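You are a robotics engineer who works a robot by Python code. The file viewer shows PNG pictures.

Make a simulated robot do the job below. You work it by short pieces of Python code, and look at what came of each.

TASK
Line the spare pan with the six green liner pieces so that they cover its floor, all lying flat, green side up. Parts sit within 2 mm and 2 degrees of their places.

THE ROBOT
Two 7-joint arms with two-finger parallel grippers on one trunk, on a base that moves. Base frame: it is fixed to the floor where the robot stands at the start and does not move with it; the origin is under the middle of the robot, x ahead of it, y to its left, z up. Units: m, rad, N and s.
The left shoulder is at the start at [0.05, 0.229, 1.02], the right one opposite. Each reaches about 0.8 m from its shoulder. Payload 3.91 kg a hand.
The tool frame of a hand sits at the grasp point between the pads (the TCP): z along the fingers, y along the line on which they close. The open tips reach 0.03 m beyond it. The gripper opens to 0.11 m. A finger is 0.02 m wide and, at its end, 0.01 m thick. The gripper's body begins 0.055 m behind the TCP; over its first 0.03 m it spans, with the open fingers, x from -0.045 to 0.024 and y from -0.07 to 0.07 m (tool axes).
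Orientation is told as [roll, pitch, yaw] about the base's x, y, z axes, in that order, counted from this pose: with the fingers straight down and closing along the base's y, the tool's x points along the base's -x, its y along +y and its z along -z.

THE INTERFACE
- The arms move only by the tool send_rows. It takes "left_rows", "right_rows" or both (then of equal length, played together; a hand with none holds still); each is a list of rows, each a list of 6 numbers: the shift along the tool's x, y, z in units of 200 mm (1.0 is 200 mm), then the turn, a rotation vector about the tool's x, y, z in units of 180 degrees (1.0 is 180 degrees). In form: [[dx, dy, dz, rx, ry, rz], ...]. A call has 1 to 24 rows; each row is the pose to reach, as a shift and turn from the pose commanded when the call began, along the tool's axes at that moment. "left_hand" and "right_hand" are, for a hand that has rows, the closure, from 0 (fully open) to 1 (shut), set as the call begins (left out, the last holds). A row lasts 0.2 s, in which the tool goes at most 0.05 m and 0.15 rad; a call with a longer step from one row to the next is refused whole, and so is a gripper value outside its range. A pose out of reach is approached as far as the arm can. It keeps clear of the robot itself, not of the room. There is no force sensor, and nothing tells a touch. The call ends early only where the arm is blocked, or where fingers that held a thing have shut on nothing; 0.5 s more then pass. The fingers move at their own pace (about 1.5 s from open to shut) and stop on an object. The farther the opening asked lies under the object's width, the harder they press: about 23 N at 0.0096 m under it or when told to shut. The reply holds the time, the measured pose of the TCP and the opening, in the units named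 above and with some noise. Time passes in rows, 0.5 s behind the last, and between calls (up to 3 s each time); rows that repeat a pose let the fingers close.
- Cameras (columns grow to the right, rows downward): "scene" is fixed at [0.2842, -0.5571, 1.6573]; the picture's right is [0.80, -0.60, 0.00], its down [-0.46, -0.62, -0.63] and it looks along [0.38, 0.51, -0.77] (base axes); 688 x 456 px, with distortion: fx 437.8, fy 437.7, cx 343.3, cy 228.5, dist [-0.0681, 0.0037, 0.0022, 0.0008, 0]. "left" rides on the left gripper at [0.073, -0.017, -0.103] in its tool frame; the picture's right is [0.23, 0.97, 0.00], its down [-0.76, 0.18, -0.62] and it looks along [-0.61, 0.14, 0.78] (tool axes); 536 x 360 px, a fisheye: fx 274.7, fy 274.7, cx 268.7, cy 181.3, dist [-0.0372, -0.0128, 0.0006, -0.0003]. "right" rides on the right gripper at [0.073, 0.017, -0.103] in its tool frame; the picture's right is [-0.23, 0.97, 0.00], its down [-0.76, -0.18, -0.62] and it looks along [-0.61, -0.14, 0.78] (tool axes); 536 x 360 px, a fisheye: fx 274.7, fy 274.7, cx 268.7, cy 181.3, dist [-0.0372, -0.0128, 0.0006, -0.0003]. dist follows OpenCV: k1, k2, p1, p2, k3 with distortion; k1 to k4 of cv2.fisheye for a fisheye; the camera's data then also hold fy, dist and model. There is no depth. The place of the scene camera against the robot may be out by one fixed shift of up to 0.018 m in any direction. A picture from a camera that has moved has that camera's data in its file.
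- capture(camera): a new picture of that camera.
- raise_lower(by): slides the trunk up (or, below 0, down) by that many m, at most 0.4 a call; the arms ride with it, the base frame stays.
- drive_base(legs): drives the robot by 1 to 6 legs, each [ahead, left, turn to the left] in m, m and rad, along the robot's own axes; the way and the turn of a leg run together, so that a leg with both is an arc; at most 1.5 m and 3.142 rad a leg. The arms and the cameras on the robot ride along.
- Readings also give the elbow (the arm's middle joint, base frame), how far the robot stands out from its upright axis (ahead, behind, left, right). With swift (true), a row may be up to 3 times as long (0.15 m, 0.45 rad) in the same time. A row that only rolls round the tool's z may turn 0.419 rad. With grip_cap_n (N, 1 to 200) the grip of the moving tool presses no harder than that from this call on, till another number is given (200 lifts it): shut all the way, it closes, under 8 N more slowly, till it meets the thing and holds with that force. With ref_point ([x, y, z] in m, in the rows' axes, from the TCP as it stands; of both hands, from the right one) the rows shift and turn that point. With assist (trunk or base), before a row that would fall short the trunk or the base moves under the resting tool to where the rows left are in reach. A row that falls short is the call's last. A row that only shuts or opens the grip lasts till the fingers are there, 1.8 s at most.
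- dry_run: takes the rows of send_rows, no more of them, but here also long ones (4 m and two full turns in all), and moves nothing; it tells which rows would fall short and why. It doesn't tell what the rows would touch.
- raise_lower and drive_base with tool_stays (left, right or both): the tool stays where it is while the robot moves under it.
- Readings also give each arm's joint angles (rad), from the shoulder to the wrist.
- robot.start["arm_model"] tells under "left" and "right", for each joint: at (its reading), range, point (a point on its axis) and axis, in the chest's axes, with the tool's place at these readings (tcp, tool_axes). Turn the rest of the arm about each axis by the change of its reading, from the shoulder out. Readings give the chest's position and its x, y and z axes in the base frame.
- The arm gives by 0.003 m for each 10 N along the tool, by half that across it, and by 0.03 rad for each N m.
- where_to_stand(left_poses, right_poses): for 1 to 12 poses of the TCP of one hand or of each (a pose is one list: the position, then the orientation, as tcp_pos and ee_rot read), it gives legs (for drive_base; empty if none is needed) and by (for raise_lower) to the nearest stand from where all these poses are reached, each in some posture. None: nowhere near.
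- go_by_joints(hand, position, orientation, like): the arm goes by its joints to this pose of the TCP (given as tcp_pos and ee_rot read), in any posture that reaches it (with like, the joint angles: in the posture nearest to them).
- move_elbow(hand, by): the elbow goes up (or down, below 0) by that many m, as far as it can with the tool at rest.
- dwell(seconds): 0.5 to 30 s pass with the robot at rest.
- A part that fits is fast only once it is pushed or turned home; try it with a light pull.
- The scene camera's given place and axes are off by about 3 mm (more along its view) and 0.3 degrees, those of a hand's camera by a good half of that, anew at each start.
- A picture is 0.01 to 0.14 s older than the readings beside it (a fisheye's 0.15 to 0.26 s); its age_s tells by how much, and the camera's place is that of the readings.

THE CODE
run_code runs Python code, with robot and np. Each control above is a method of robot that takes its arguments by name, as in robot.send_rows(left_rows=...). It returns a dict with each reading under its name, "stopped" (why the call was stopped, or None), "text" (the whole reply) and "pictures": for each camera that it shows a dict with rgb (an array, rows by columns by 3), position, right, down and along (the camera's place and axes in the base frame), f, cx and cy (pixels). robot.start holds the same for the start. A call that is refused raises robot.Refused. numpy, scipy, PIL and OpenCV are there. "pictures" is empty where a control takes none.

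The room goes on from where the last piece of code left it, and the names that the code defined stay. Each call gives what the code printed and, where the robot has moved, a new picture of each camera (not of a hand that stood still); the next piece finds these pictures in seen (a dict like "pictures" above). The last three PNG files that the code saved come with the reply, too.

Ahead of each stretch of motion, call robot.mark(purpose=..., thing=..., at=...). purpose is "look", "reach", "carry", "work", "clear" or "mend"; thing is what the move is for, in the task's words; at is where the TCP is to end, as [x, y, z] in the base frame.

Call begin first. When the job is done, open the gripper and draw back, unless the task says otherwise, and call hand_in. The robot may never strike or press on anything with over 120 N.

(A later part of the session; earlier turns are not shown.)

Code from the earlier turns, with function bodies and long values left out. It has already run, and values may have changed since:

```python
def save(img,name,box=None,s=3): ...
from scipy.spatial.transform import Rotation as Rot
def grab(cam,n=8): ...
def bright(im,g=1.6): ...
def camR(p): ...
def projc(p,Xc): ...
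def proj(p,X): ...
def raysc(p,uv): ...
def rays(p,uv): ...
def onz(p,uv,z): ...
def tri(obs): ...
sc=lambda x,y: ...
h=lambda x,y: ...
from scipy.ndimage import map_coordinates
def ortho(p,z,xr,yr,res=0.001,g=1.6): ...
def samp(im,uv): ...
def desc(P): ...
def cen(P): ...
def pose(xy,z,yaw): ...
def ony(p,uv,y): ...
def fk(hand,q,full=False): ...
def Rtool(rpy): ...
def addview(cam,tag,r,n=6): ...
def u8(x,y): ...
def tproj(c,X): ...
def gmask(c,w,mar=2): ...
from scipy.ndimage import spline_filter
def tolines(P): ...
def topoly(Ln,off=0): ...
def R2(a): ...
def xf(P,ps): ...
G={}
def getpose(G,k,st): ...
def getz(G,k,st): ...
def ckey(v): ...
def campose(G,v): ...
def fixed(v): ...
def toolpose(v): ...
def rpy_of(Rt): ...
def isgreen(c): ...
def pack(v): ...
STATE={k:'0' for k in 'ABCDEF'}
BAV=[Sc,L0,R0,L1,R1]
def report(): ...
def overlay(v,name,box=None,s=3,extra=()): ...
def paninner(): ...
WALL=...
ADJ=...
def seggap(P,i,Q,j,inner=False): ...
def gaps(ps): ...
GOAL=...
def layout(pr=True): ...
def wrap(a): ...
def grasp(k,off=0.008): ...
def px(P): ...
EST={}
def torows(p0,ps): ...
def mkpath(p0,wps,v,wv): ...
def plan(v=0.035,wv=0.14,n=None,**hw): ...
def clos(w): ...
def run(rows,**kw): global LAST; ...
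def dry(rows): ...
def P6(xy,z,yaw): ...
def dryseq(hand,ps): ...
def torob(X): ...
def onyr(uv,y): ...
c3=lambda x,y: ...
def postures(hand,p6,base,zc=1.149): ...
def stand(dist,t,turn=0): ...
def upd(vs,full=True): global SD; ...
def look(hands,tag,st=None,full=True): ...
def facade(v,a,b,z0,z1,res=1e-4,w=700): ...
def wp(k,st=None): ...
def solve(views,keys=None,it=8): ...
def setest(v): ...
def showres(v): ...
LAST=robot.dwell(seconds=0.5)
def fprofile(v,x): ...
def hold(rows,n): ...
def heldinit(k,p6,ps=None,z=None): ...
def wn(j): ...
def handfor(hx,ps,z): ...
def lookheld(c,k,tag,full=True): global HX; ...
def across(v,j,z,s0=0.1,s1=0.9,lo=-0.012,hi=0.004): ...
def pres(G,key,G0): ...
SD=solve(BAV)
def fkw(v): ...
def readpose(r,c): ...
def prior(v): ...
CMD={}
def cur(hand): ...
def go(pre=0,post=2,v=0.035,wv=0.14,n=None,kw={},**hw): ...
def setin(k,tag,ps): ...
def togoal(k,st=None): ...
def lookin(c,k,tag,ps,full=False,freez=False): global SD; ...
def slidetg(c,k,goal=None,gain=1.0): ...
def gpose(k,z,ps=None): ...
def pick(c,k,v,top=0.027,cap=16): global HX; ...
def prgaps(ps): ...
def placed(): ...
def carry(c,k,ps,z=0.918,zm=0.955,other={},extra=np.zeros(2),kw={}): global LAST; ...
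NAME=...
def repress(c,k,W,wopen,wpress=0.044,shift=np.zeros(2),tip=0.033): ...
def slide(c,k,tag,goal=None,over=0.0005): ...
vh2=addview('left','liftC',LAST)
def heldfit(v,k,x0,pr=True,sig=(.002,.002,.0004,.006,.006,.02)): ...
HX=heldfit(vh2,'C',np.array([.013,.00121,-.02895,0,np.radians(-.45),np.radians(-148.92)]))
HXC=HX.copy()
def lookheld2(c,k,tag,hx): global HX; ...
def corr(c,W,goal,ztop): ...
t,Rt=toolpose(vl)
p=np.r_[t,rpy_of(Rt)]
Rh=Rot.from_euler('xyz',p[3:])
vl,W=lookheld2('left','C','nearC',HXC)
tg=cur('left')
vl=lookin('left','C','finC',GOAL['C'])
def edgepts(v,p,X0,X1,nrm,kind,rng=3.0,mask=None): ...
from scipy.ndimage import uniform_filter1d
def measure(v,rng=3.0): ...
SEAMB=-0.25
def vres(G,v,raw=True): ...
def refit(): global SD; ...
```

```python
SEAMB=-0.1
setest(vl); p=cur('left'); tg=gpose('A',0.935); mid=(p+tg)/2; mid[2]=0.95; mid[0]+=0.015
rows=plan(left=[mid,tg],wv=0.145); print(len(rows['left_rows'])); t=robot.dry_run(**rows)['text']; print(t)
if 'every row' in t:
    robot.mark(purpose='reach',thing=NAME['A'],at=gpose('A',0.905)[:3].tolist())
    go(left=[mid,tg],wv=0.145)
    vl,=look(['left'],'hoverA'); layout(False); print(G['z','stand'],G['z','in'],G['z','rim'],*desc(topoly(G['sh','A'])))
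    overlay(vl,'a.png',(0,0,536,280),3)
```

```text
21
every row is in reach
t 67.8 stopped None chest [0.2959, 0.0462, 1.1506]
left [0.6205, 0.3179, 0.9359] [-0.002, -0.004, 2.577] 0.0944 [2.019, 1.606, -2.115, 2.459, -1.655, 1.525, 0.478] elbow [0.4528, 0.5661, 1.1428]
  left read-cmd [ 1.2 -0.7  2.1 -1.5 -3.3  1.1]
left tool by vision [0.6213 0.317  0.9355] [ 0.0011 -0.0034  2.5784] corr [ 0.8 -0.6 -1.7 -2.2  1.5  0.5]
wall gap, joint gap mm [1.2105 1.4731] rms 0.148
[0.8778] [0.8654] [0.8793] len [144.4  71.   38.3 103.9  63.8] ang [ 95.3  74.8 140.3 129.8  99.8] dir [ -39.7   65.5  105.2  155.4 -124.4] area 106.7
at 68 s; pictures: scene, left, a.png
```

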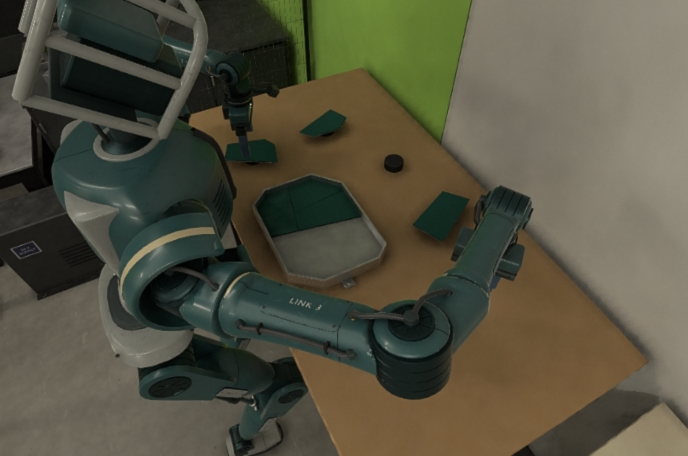

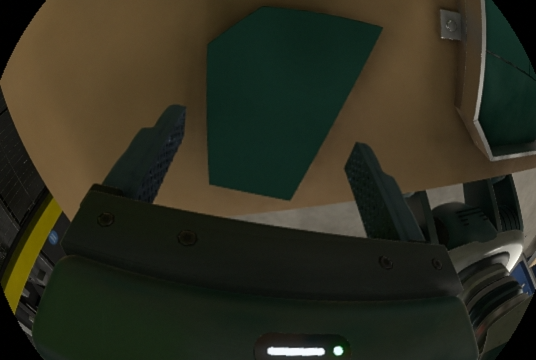

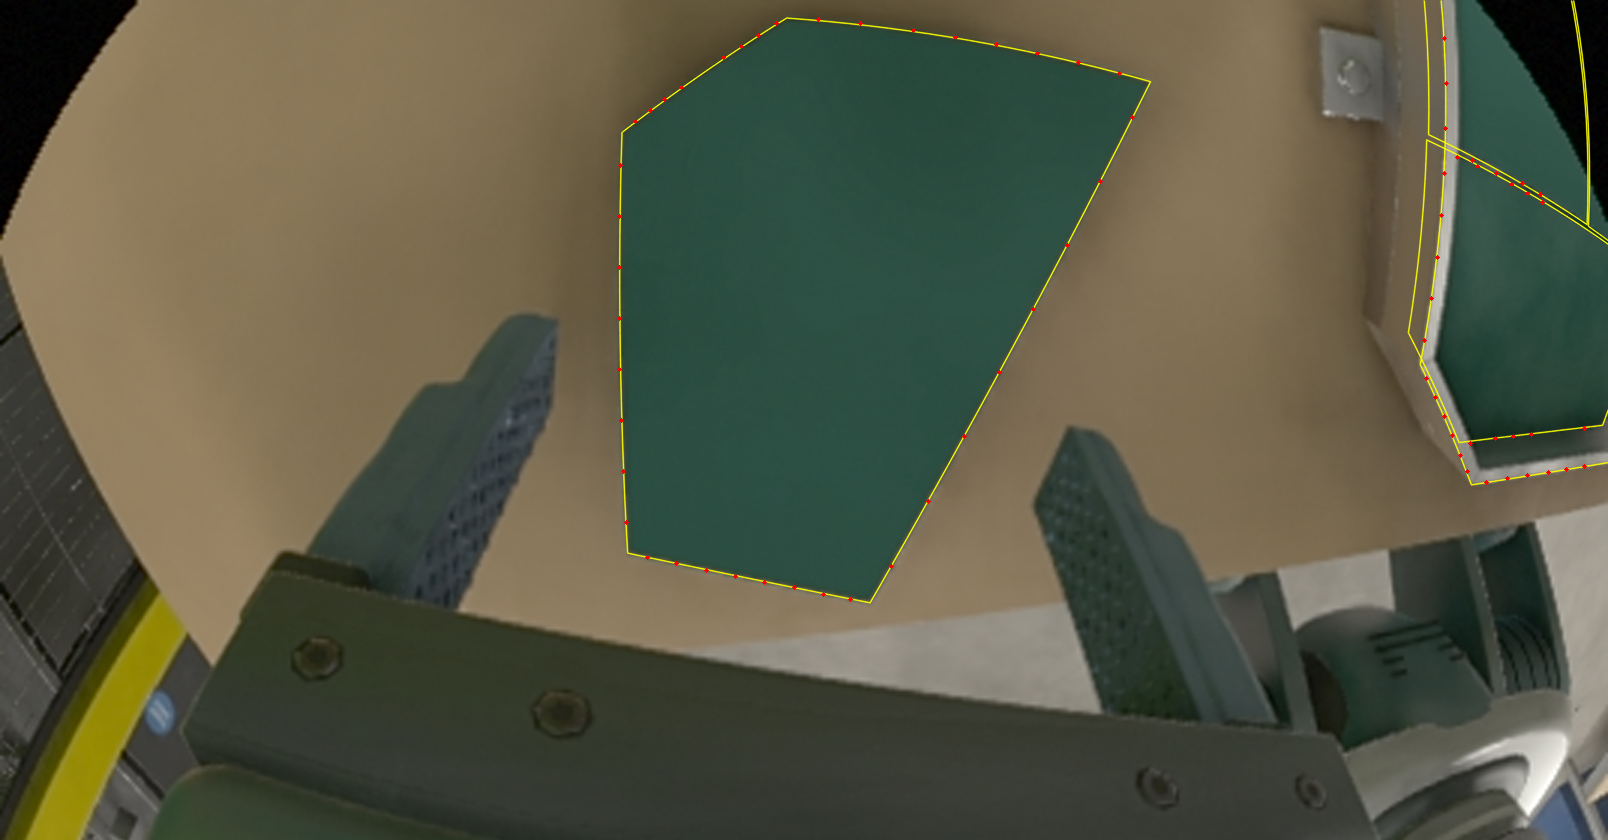

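```python
vh=pick('left','A',vl,top=0.0272)
assert abs(LAST['left_gripper_width']-grasp('A')['w'])<0.0025 and -0.029<HX[2]<-0.025
HXA=HX.copy()
gA=GOAL['A']+np.r_[-wn(3)*0.0165-wn(1)*0.0016,0]; prgaps({**placed(),'A':gA})
carry('left','A',gA)
vl,W=lookheld('left','A','overA'); layout(False); prgaps({**placed(),'A':W[[0,1,5]]})
overlay(vl,'a.png',(0,0,536,280),3,[(xf(topoly(G['sh','A']),W[[0,1,5]]),W[2])])
```

```text
t 68.9 stopped None chest [0.296, 0.0462, 1.1506]
left [0.6185, 0.3185, 0.9046] [-0.002, -0.006, 2.573] 0.0944 [1.936, 1.597, -2.173, 2.447, -1.759, 1.433, 0.482] elbow [0.4531, 0.5662, 1.1421]
  left read-cmd [-0.9  0.5  1.  -1.7 -6.1 -6. ]
t 70.5 stopped None chest [0.2959, 0.0462, 1.1506]
left [0.6185, 0.3186, 0.9047] [-0.002, 0.0, 2.577] 0.0828 [1.934, 1.604, -2.171, 2.45, -1.765, 1.428, 0.48] elbow [0.4494, 0.5667, 1.1389]
held A [ -7.4    2.82 -26.69] [   0.14    0.01 -147.71] sd [0.05 0.05 0.09 3.58 2.8  0.74] edges [8 8 8 8] mad 0.076
expected [ -7.54   2.6  -27.  ] -147.86 w 0.08252143075527012
{('A', 1, 'wall'): [2.5, 2.8], ('A', 2, 'wall'): [13.2, 13.1], ('A', 3, 'wall'): [17.7, 17.8], ('C', 0, 'wall'): [1.0, 0.8], ('E', 0, 'wall'): [0.6, 0.6], ('E', 1, 'wall'): [0.8, 1.2], ('E', 2, 'wall'): [1.2, 1.8], ('F', 1, 'wall'): [0.5, 1.4], ('F', 2, 'wall'): [1.0, 1.0], ('F', 3, 'wall'): [1.1, 1.2], ('F', 4, 'E'): [1.7, 1.7], ('C', 2, 'E'): [1.4, 0.9], ('C', 1, 'F'): [1.9, 1.0], ('A', 4, 'C'): [2.5, 2.9]}
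rows 15
every row is in reach
t 74.1 stopped None chest [0.2966, 0.0463, 1.1497]
left [0.6613, -0.0827, 0.919] [0.0, -0.003, 1.266] 0.0828 [1.714, 0.052, -1.848, 1.651, -1.445, 1.299, -0.134] elbow [0.6893, 0.205, 1.189]
  left read-cmd [-1.3  1.7  0.8  0.5 -5.2 -4.8]
held A [ -7.27   2.85 -26.77] [   0.31    0.02 -147.76] sd [0.06 0.05 0.1  3.95 2.65 1.  ] edges [8 8 8 8] mad 0.044
tool by vision [ 0.6599 -0.0844  0.918  -0.0003 -0.0034  1.2673] corr [-0.2 -0.9 -0.6 -1.9 -0.2  2.5]
plate [ 0.655  -0.0904  0.8912] [  0.4235   0.1765 -75.1506] to goal mm/deg [-17.56   5.21] -0.18
wall gap, joint gap mm [1.1748 1.4638] rms 0.143
{('A', 1, 'wall'): [3.2, 3.3], ('A', 2, 'wall'): [14.5, 14.4], ('A', 3, 'wall'): [19.5, 19.2], ('C', 0, 'wall'): [0.9, 0.8], ('E', 0, 'wall'): [0.5, 0.6], ('E', 1, 'wall'): [0.8, 1.2], ('E', 2, 'wall'): [1.2, 1.8], ('F', 1, 'wall'): [0.5, 1.4], ('F', 2, 'wall'): [1.0, 1.0], ('F', 3, 'wall'): [1.1, 1.2], ('F', 4, 'E'): [1.7, 1.7], ('C', 2, 'E'): [1.4, 1.0], ('C', 1, 'F'): [1.9, 1.0], ('A', 4, 'C'): [2.3, 2.4]}
at 74 s; pictures: scene, left, a.png
```

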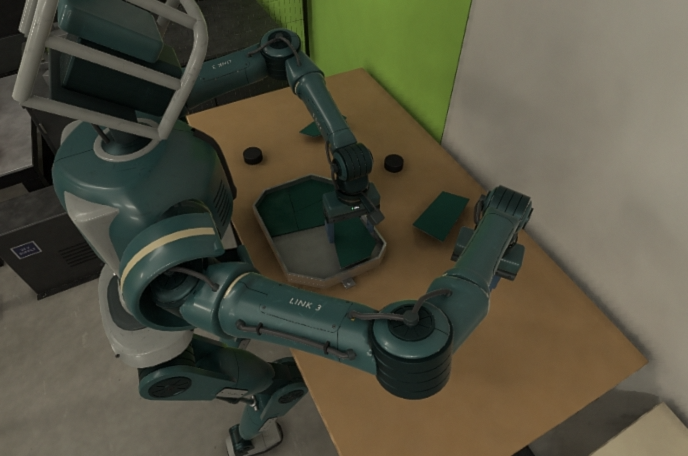

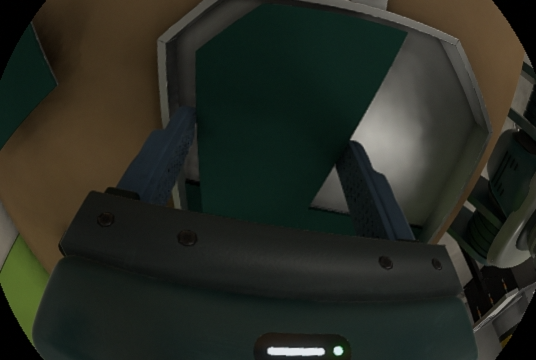

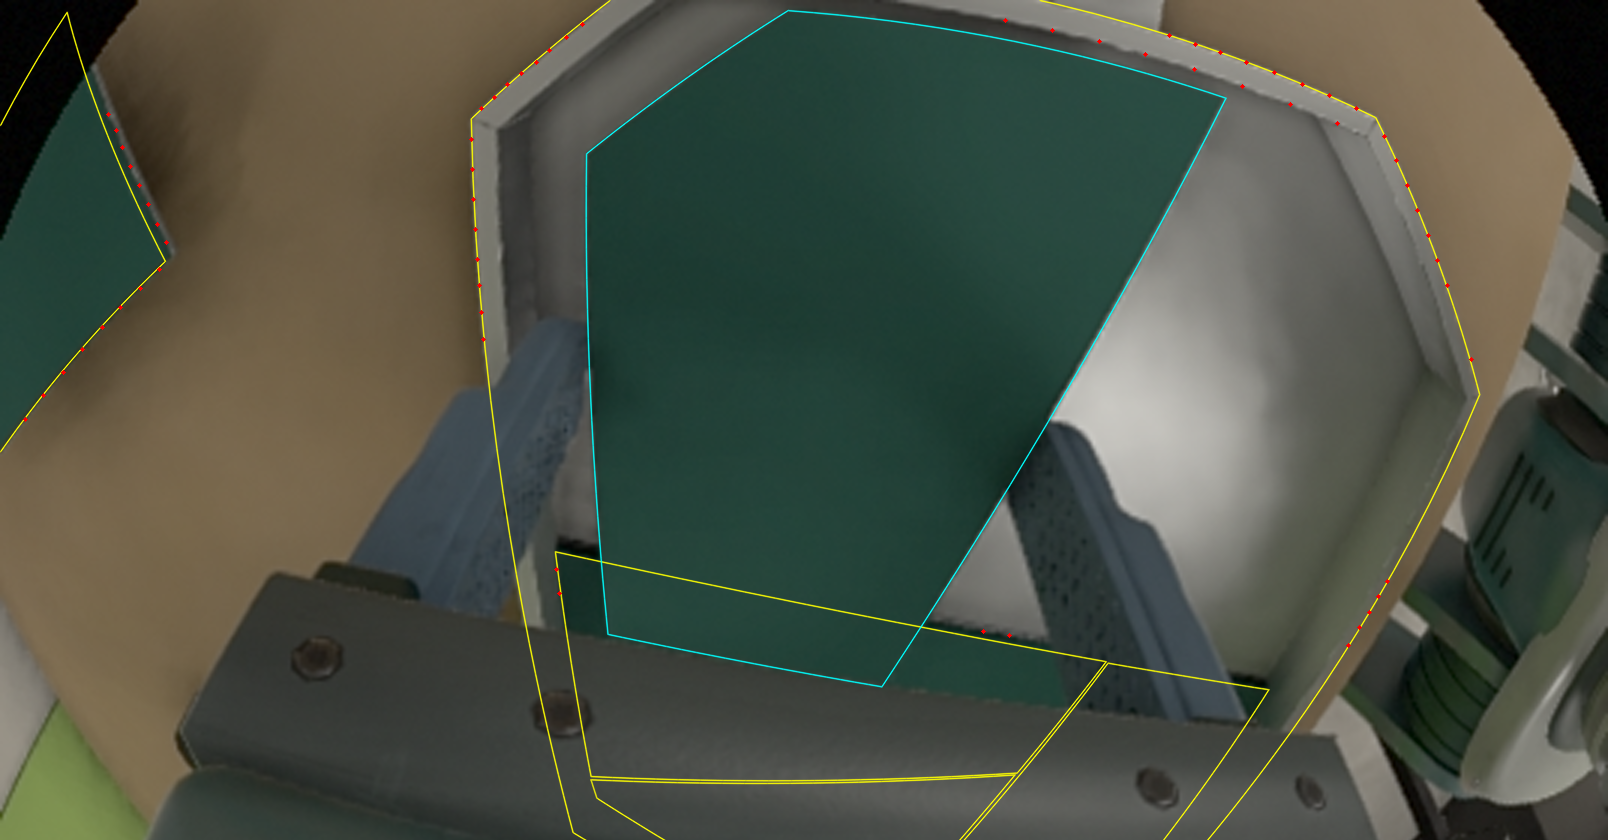

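```python
gA=GOAL['A']+np.r_[-wn(3)*0.0172-wn(1)*0.0017,0]
tg=corr('left',W,gA,G['z','in'][0])
go(left=[tg],v=0.009)
vl,W=lookheld2('left','A','downA',HX)
assert abs(W[2]-G['z','in'][0])<0.0015
CMD['left'][2]=toolpose(vl)[0][2]-max(0,W[2]-G['z','in'][0])*0.5
vl=repress('left','A',W,0.088)
```

```text
t 75.8 stopped None chest [0.2966, 0.0462, 1.1497]
left [0.6597, -0.0853, 0.8932] [0.0, -0.003, 1.268] 0.0828 [1.67, 0.038, -1.883, 1.63, -1.485, 1.264, -0.131] elbow [0.6936, 0.1978, 1.1754]
  left read-cmd [-2.1  0.6  1.4  1.  -4.8 -6.2]
held A [ -7.41   2.95 -26.68] [   0.43   -0.09 -147.72] sd [0.04 0.05 0.09 3.31 2.57 0.76] edges [8 8 8 8] mad 0.046
tool by vision [ 0.6609 -0.0852  0.8925  0.0009 -0.003   1.2669] corr [ 0.8 -0.1 -0.9 -1.8  0.4  0.4]
plate [ 0.656  -0.0912  0.8657] [  0.3533   0.1936 -75.1723] to goal mm/deg [-16.5    4.25] -0.2
{('A', 1, 'wall'): [2.6, 2.6], ('A', 2, 'wall'): [13.3, 13.2], ('A', 3, 'wall'): [18.4, 18.0], ('A', 4, 'C'): [2.8, 2.9]}
t 77.4 stopped None chest [0.2965, 0.0462, 1.1497]
left [0.6603, -0.0856, 0.9027] [0.0, -0.002, 1.266] 0.0878 [1.686, 0.044, -1.868, 1.637, -1.471, 1.278, -0.133] elbow [0.6923, 0.2012, 1.1805]
  left read-cmd [-1.7  0.6  0.9  0.2 -3.9 -6.9]
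t 79.8 stopped None chest [0.2964, 0.0463, 1.1498]
left [0.6611, -0.0847, 0.8969] [0.0, -0.002, 1.266] 0.0438 [1.677, 0.04, -1.874, 1.634, -1.48, 1.271, -0.133] elbow [0.6907, 0.2031, 1.177]
tool by vision [ 0.6609 -0.0854  0.8985] [ 0.0008 -0.005   1.2657] corr [ 0.7 -0.4  0.   1.8  0.4  2. ] z in [0.8654] sd [0.06 0.05 1.12]
A off goal mm [-16.52   4.17] |17.04| deg -0.18 max corner 17.26
at 80 s; pictures: scene, left
```

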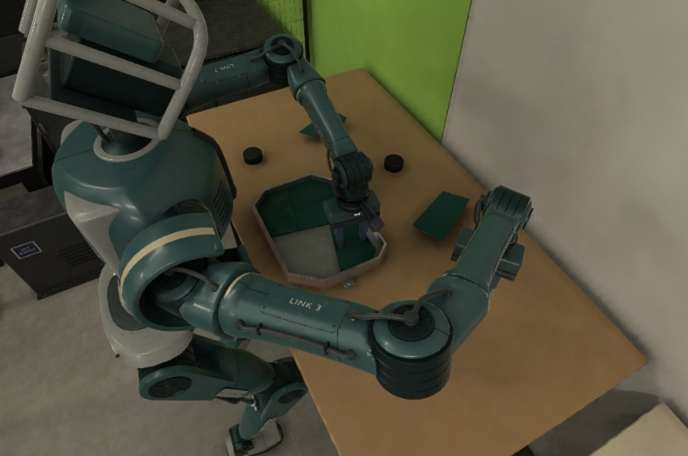

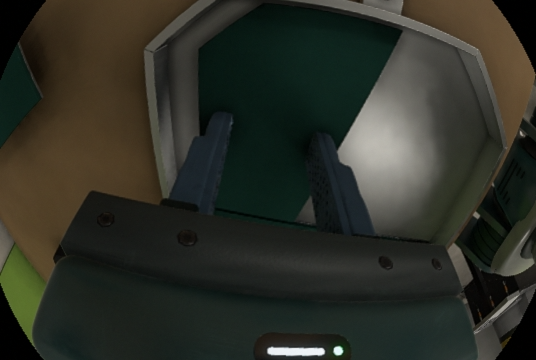

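```python
vl=slide('left','A','slid',GOAL['A']+np.r_[wn(3)*0.0003,0],over=0.0007)
```

```text
t 81.5 stopped None chest [0.2963, 0.0463, 1.1498]
left [0.6784, -0.0899, 0.898] [-0.001, -0.002, 1.275] 0.0438 [1.667, 0.035, -1.871, 1.564, -1.468, 1.279, -0.185] elbow [0.6916, 0.1992, 1.1723]
  left read-cmd [-1.6  0.5  1.9  0.1 -2.6 -0.6]
tool by vision [ 0.6783 -0.0896  0.8974] [ 0.0004 -0.0005  1.2759] corr [ 0.3  0.1 -0.9 -2.   0.9  0.5] z in [0.8654] sd [ 18.89   7.27 197.58]
A off goal mm [-0.16 -1.35] |1.36| deg -0.10 max corner 1.45
{('A', 1, 'wall'): [-0.3, -0.1], ('A', 2, 'wall'): [0.2, 0.1], ('A', 3, 'wall'): [1.2, 1.1], ('C', 0, 'wall'): [0.9, 0.8], ('E', 0, 'wall'): [0.5, 0.6], ('E', 1, 'wall'): [0.8, 1.2], ('E', 2, 'wall'): [1.2, 1.8], ('F', 1, 'wall'): [0.5, 1.4], ('F', 2, 'wall'): [1.0, 1.0], ('F', 3, 'wall'): [1.1, 1.2], ('F', 4, 'E'): [1.7, 1.7], ('C', 2, 'E'): [1.4, 1.0], ('C', 1, 'F'): [1.9, 1.0], ('A', 4, 'C'): [2.5, 2.8]}
at 82 s; pictures: scene, left, a.png, c.png
```

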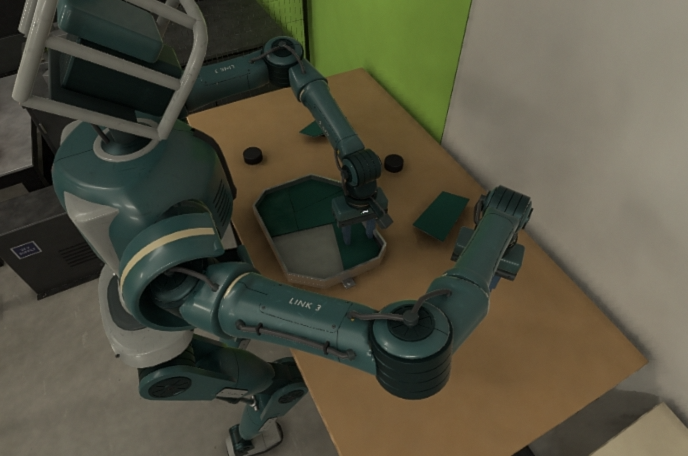

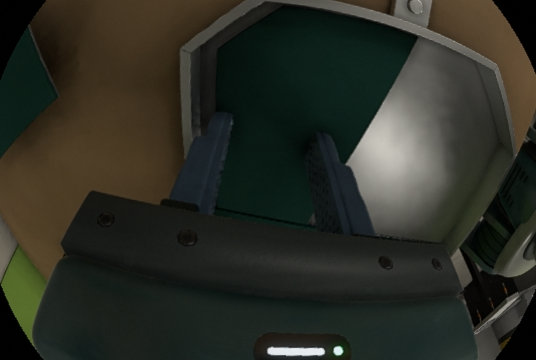

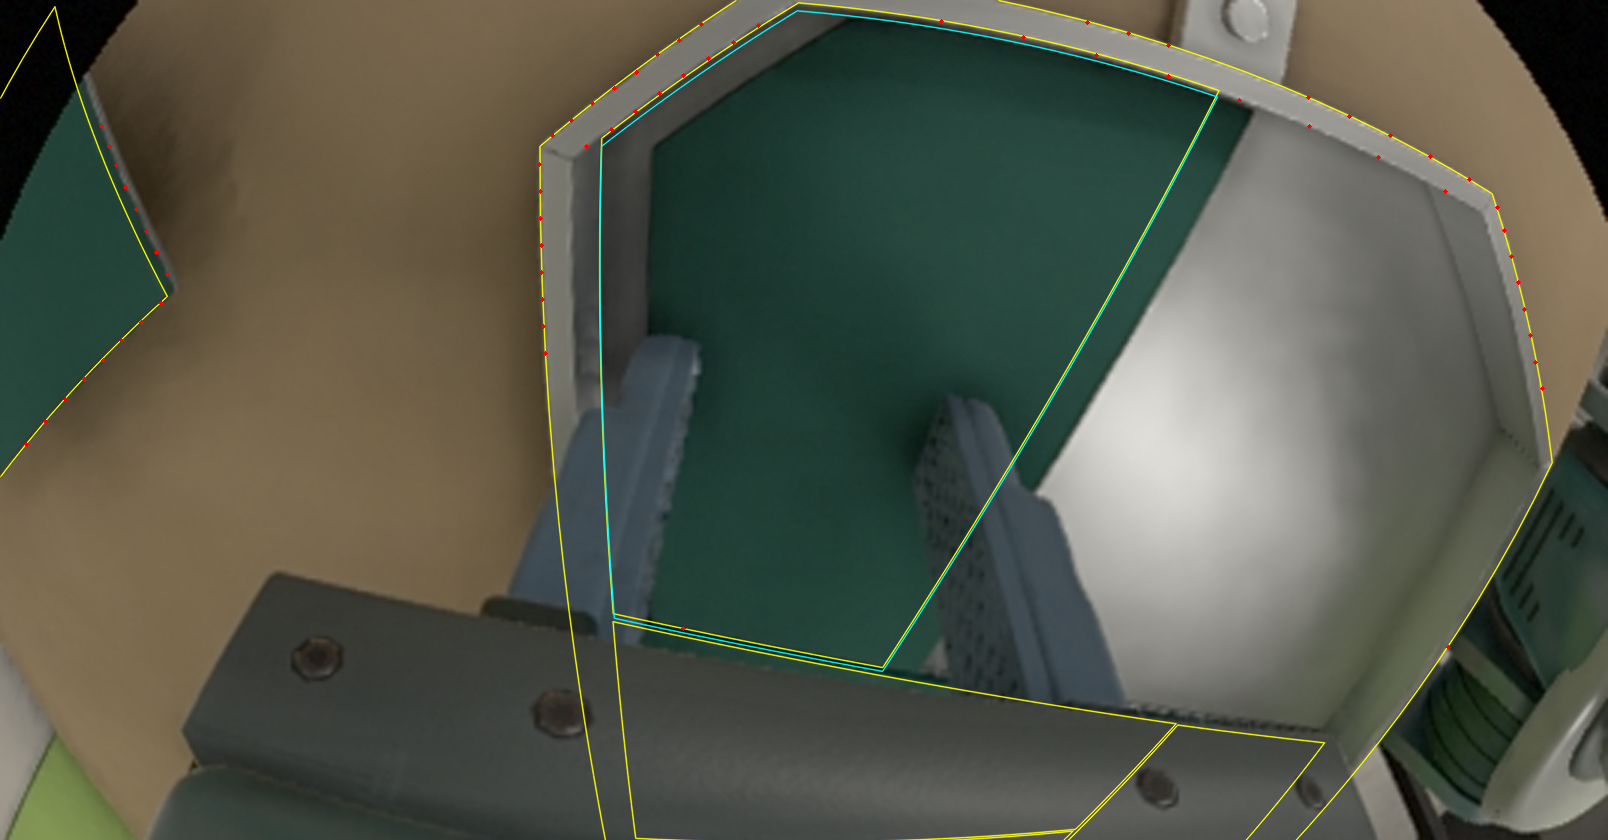

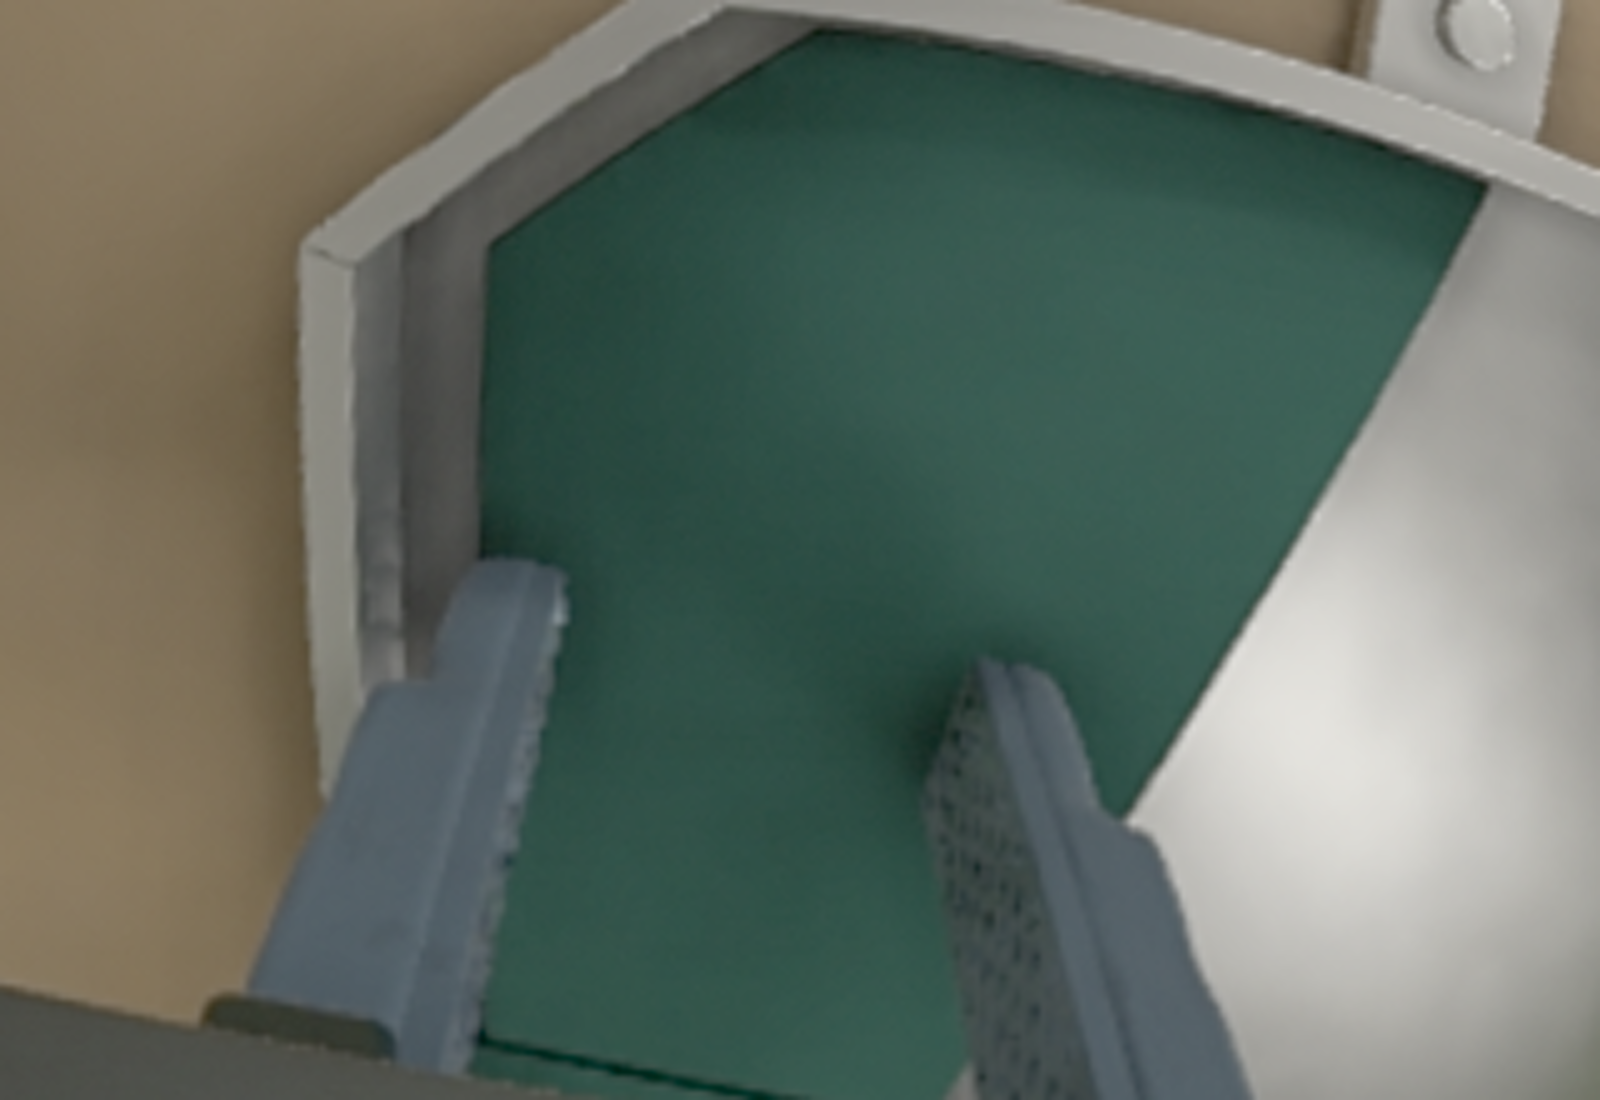

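```python
G['ps','A','slidA']=GOAL['A']+[-0.0095,0.002,0]
for rng in(6,3,1.5):
    measure(vl,rng); sd=solve([vl],[ckey(vl),('ps','A','slidA')])
togoal('A'); print(sd,toolpose(vl)[0],CMD['left']); prgaps(placed())
for v in BAV[-4:]: print(v['tag'],fkw(v),toolpose(v)[0])
overlay(vl,'a.png',(0,0,536,280),3)
```

```text
A off goal mm [-8.09  1.57] |8.24| deg 0.10 max corner 8.37
{('cam', 'left', 'slidA'): array([0.0001, 0.0002, 0.0001, 0.0015, 0.0006, 0.0002]), ('ps', 'A', 'slidA'): array([0.0001, 0.0001, 0.0017])} [ 0.6783 -0.0896  0.8975] [ 0.6797 -0.0899  0.8966  0.      0.      1.2759]
{('A', 1, 'wall'): [1.0, 1.5], ('A', 2, 'wall'): [6.6, 6.7], ('A', 3, 'wall'): [9.4, 9.6], ('C', 0, 'wall'): [0.9, 0.8], ('E', 0, 'wall'): [0.5, 0.6], ('E', 1, 'wall'): [0.8, 1.2], ('E', 2, 'wall'): [1.2, 1.8], ('F', 1, 'wall'): [0.5, 1.4], ('F', 2, 'wall'): [1.0, 1.0], ('F', 3, 'wall'): [1.1, 1.2], ('F', 4, 'E'): [1.7, 1.7], ('C', 2, 'E'): [1.4, 1.0], ('C', 1, 'F'): [1.9, 1.0], ('A', 4, 'C'): [2.3, 2.8]}
overA [ 0.6598 -0.0835  0.9187  0.0007 -0.0061  1.2642] [ 0.6599 -0.0844  0.918 ]
downA [ 0.6604 -0.0848  0.8937  0.0015 -0.0056  1.2659] [ 0.6609 -0.0852  0.8925]
pressA [ 0.6599 -0.0853  0.8989 -0.0003 -0.0039  1.2627] [ 0.6609 -0.0854  0.8985]
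slidA [ 0.678  -0.0892  0.8987  0.0005 -0.0029  1.2755] [ 0.6783 -0.0896  0.8975]
at 82 s; pictures: a.png
```

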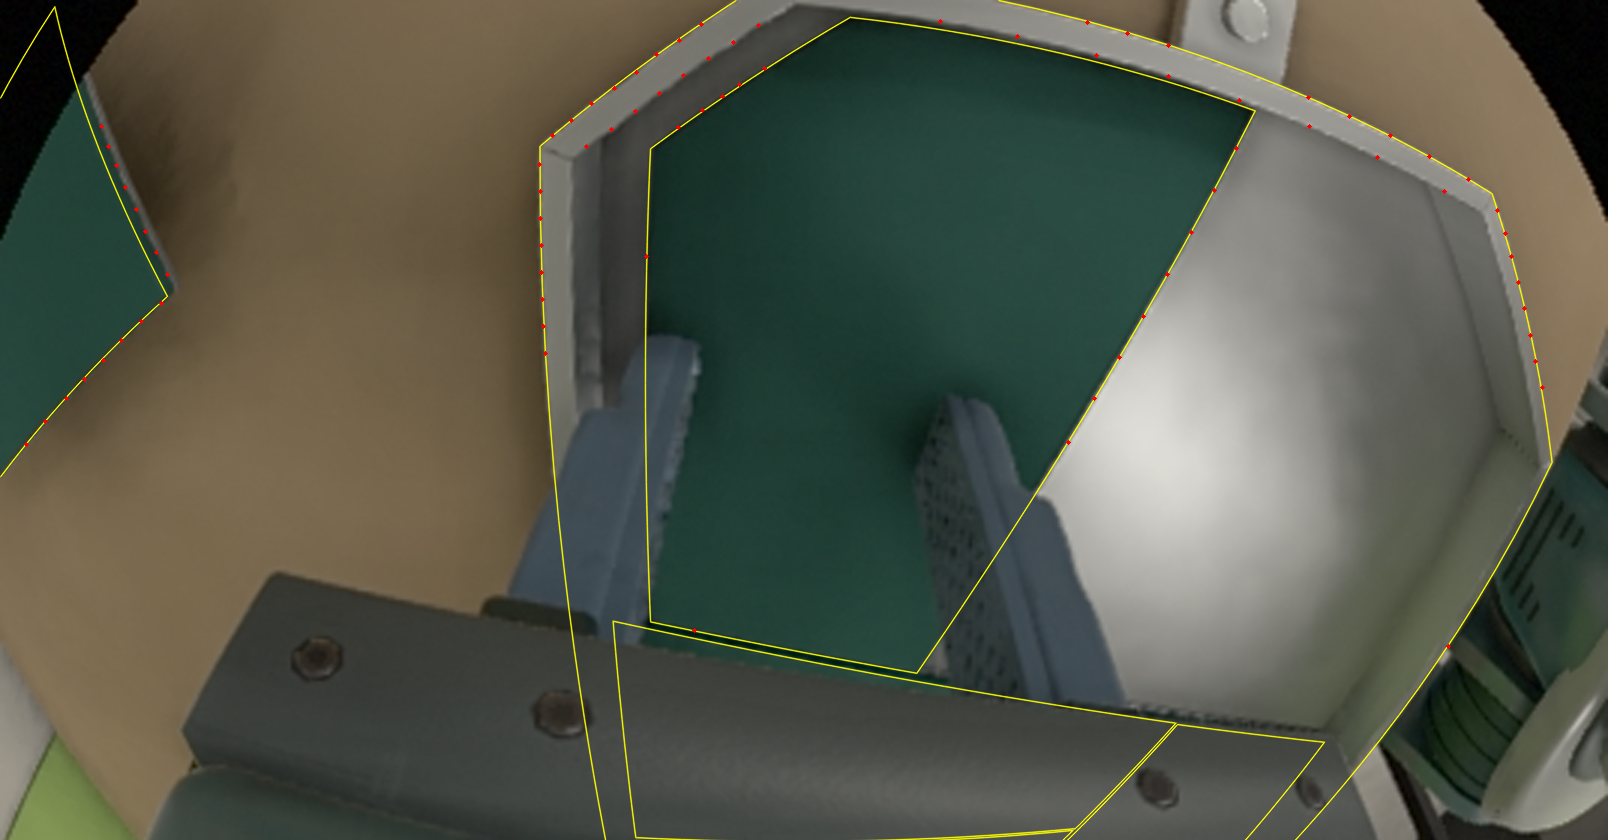

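```python
robot.mark(purpose='mend',thing=NAME['A'],at=[0.679,-0.09,0.897])
p=cur('left'); a=p.copy();a[2]=0.9005; b=a.copy(); b[:2]-=wn(3)*0.009; c_=b.copy(); c_[2]=0.8946
run({'left_rows':torows(p,[a,a,b,b,c_,c_,c_])}); CMD['left']=c_
vl=lookin('left','A','press2A',G['ps','A','slidA'])
robot.mark(purpose='work',thing=NAME['A'],at=[0.679,-0.09,0.897])
vl=slide('left','A','slid2',GOAL['A']+np.r_[wn(3)*0.0003,0],over=0.0007)
```

```text
t 83.0 stopped None chest [0.2962, 0.0465, 1.1499]
left [0.6681, -0.0863, 0.8985] [-0.001, -0.002, 1.275] 0.0441 [1.67, 0.038, -1.871, 1.597, -1.475, 1.276, -0.154] elbow [0.6904, 0.199, 1.1749]
tool by vision [ 0.6693 -0.0879  0.8977] [-0.0012 -0.0016  1.2752] corr [ 0.2 -0.7 -1.  -1.1 -0.8 -0.5] z in [0.8654] sd [0.06 0.06 1.3 ]
A off goal mm [-8.26  1.53] |8.40| deg 0.08 max corner 8.50
t 84.3 stopped None chest [0.2964, 0.0469, 1.1489]
left [0.6768, -0.0893, 0.8962] [-0.001, 0.0, 1.274] 0.0434 [1.665, 0.033, -1.868, 1.564, -1.47, 1.279, -0.185] elbow [0.6906, 0.1975, 1.1709]
  left read-cmd [-3.1  0.4  2.9 -0.4 -0.2 -1.5]
tool by vision [ 0.6772 -0.0903  0.8973] [0.0005 0.0019 1.2751] corr [ 0.4 -0.3 -0.1 -1.8  1.5  2.1] z in [0.8654] sd [ 8.35 18.17  1.32]
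A off goal mm [-0.72  0.42] |0.83| deg -0.03 max corner 0.88
{('A', 1, 'wall'): [1.3, 1.5], ('A', 2, 'wall'): [2.0, 1.9], ('A', 3, 'wall'): [2.0, 2.0], ('C', 0, 'wall'): [0.9, 0.8], ('E', 0, 'wall'): [0.5, 0.6], ('E', 1, 'wall'): [0.8, 1.2], ('E', 2, 'wall'): [1.2, 1.8], ('F', 1, 'wall'): [0.5, 1.4], ('F', 2, 'wall'): [1.0, 1.0], ('F', 3, 'wall'): [1.1, 1.2], ('F', 4, 'E'): [1.7, 1.7], ('C', 2, 'E'): [1.4, 1.0], ('C', 1, 'F'): [1.9, 1.0], ('A', 4, 'C'): [1.0, 1.3]}
at 84 s; pictures: scene, a.png, c.png
```

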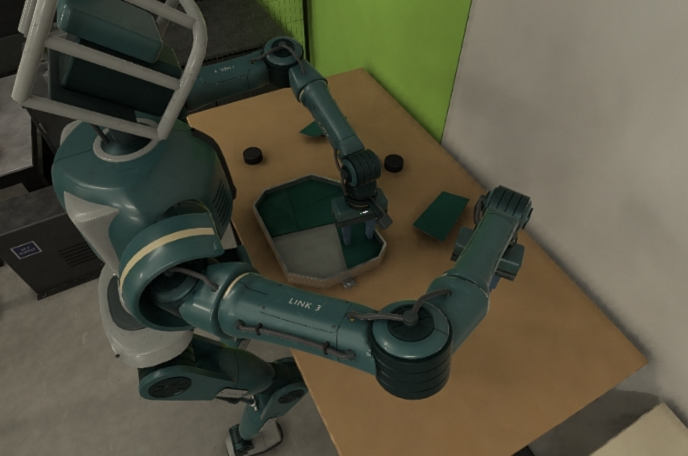

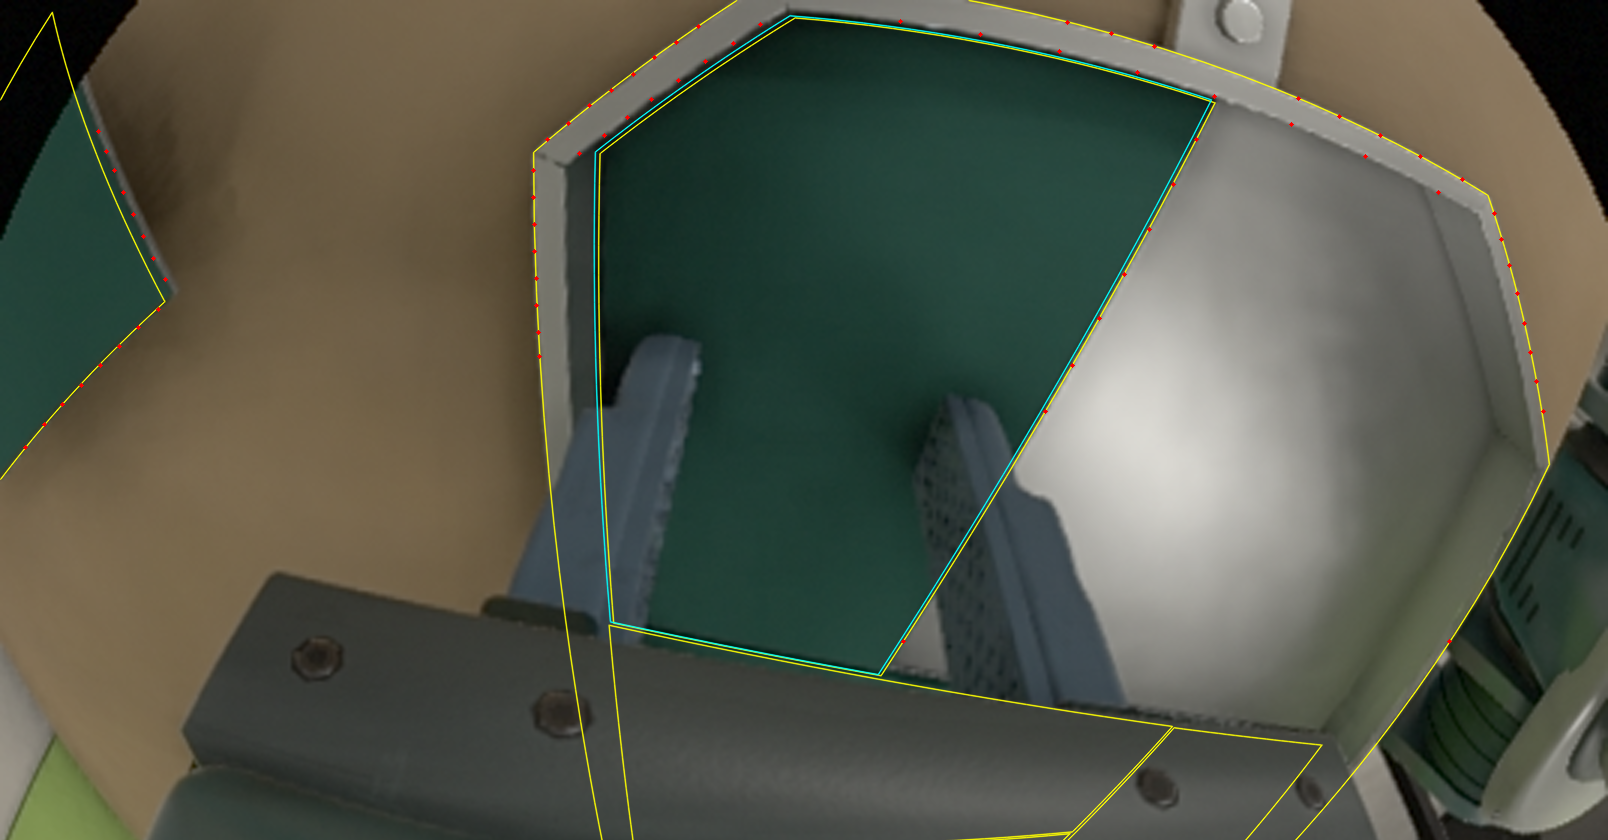

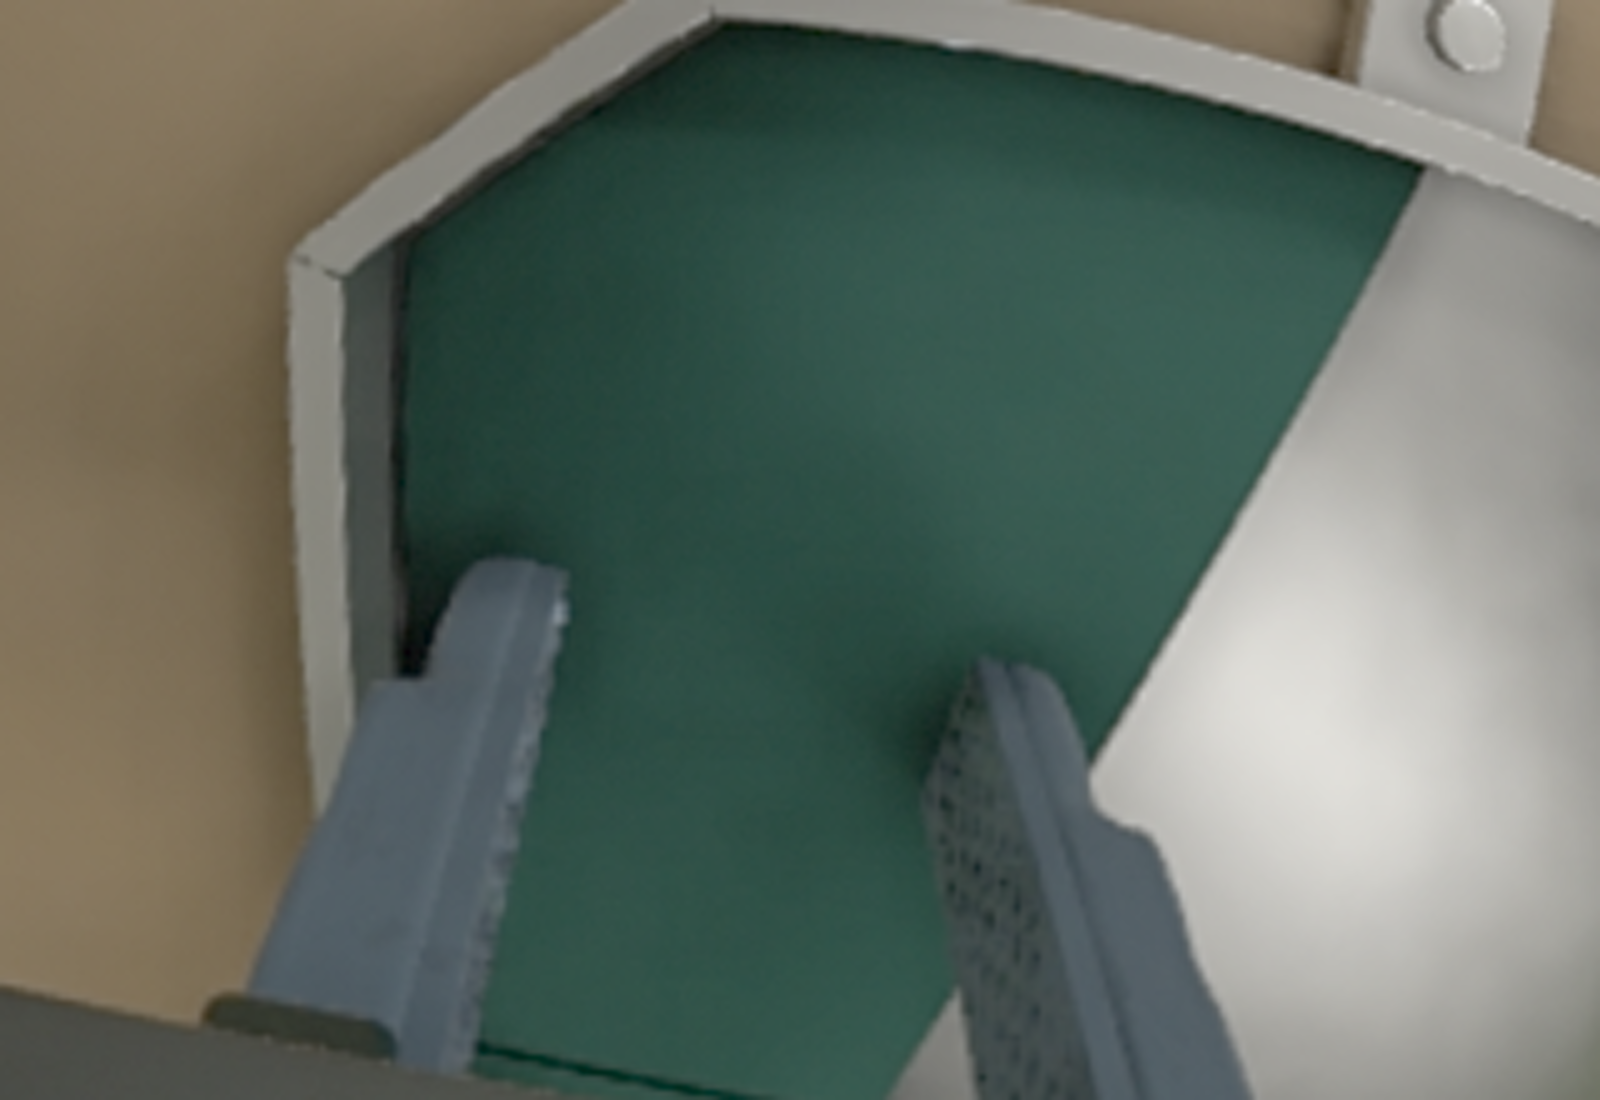

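```python
def liftoff(c,k,nudge=np.zeros(3),z=0.928,ease=0.0015):
    p=cur(c); a=p.copy(); a[[0,1,5]]+=nudge; a[2]+=ease; b=a.copy(); b[2]+=0.004; e=a.copy(); e[2]=z
    robot.mark(purpose='clear',thing=NAME[k],at=e[:3].tolist())
    run({c+'_rows':torows(p,[a,b,(b+e)/2,e,e,e])}); CMD[c]=e
    v=lookin(c,k,'fin'+k,GOAL[k]); refit()
    overlay(v,'a.png',(0,0,536,280),3); save(bright(v['rgbf']*1.5,1.6),'c.png',(120,0,500,240),4)
    return v
vl=liftoff('left','A',np.r_[wn(3)*0.0003,0])
```

```text
t 85.6 stopped None chest [0.2958, 0.0461, 1.1471]
left [0.6777, -0.0894, 0.9281] [-0.001, -0.003, 1.274] 0.0439 [1.714, 0.045, -1.822, 1.576, -1.424, 1.33, -0.19] elbow [0.6858, 0.2012, 1.1873]
tool by vision [ 0.6779 -0.0906  0.9281] [ 0.0011 -0.0038  1.2763] corr [ 0.8 -0.4  0.6  1.6  0.1  1.7] z in [0.8654] sd [0.07 0.13 1.17]
A off goal mm [-0.22 -0.77] |0.80| deg 0.08 max corner 0.88
wall gap, joint gap mm [1.2101 1.3974] rms 0.151
{('z', 'stand'): array([0.878]), ('z', 'rim'): array([0.8794]), ('z', 'in'): array([0.8654]), ('bias', 'scene'): array([0.0009]), ('bias', 'left'): array([0.0936]), ('bias', 'right'): array([0.0945]), ('tg',): array([0.003]), ('bias', 'pan'): array([0.022])}
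E off goal mm [0.35 0.41] |0.54| deg 0.31 max corner 0.90
F off goal mm [0.25 0.02] |0.25| deg 0.16 max corner 0.42
C off goal mm [ 0.27 -0.1 ] |0.28| deg -0.22 max corner 0.56
A off goal mm [-0.31 -0.77] |0.83| deg 0.04 max corner 0.87
{('A', 1, 'wall'): [0.2, 0.5], ('A', 2, 'wall'): [0.6, 0.8], ('A', 3, 'wall'): [1.5, 1.6], ('C', 0, 'wall'): [0.9, 0.8], ('E', 0, 'wall'): [0.5, 0.6], ('E', 1, 'wall'): [0.8, 1.2], ('E', 2, 'wall'): [1.2, 1.8], ('F', 1, 'wall'): [0.4, 1.4], ('F', 2, 'wall'): [1.0, 0.9], ('F', 3, 'wall'): [1.1, 1.2], ('F', 4, 'E'): [1.7, 1.6], ('C', 2, 'E'): [1.4, 0.9], ('C', 1, 'F'): [2.0, 1.0], ('A', 4, 'C'): [1.8, 2.2]}
at 86 s; pictures: scene, left, a.png, c.png
```

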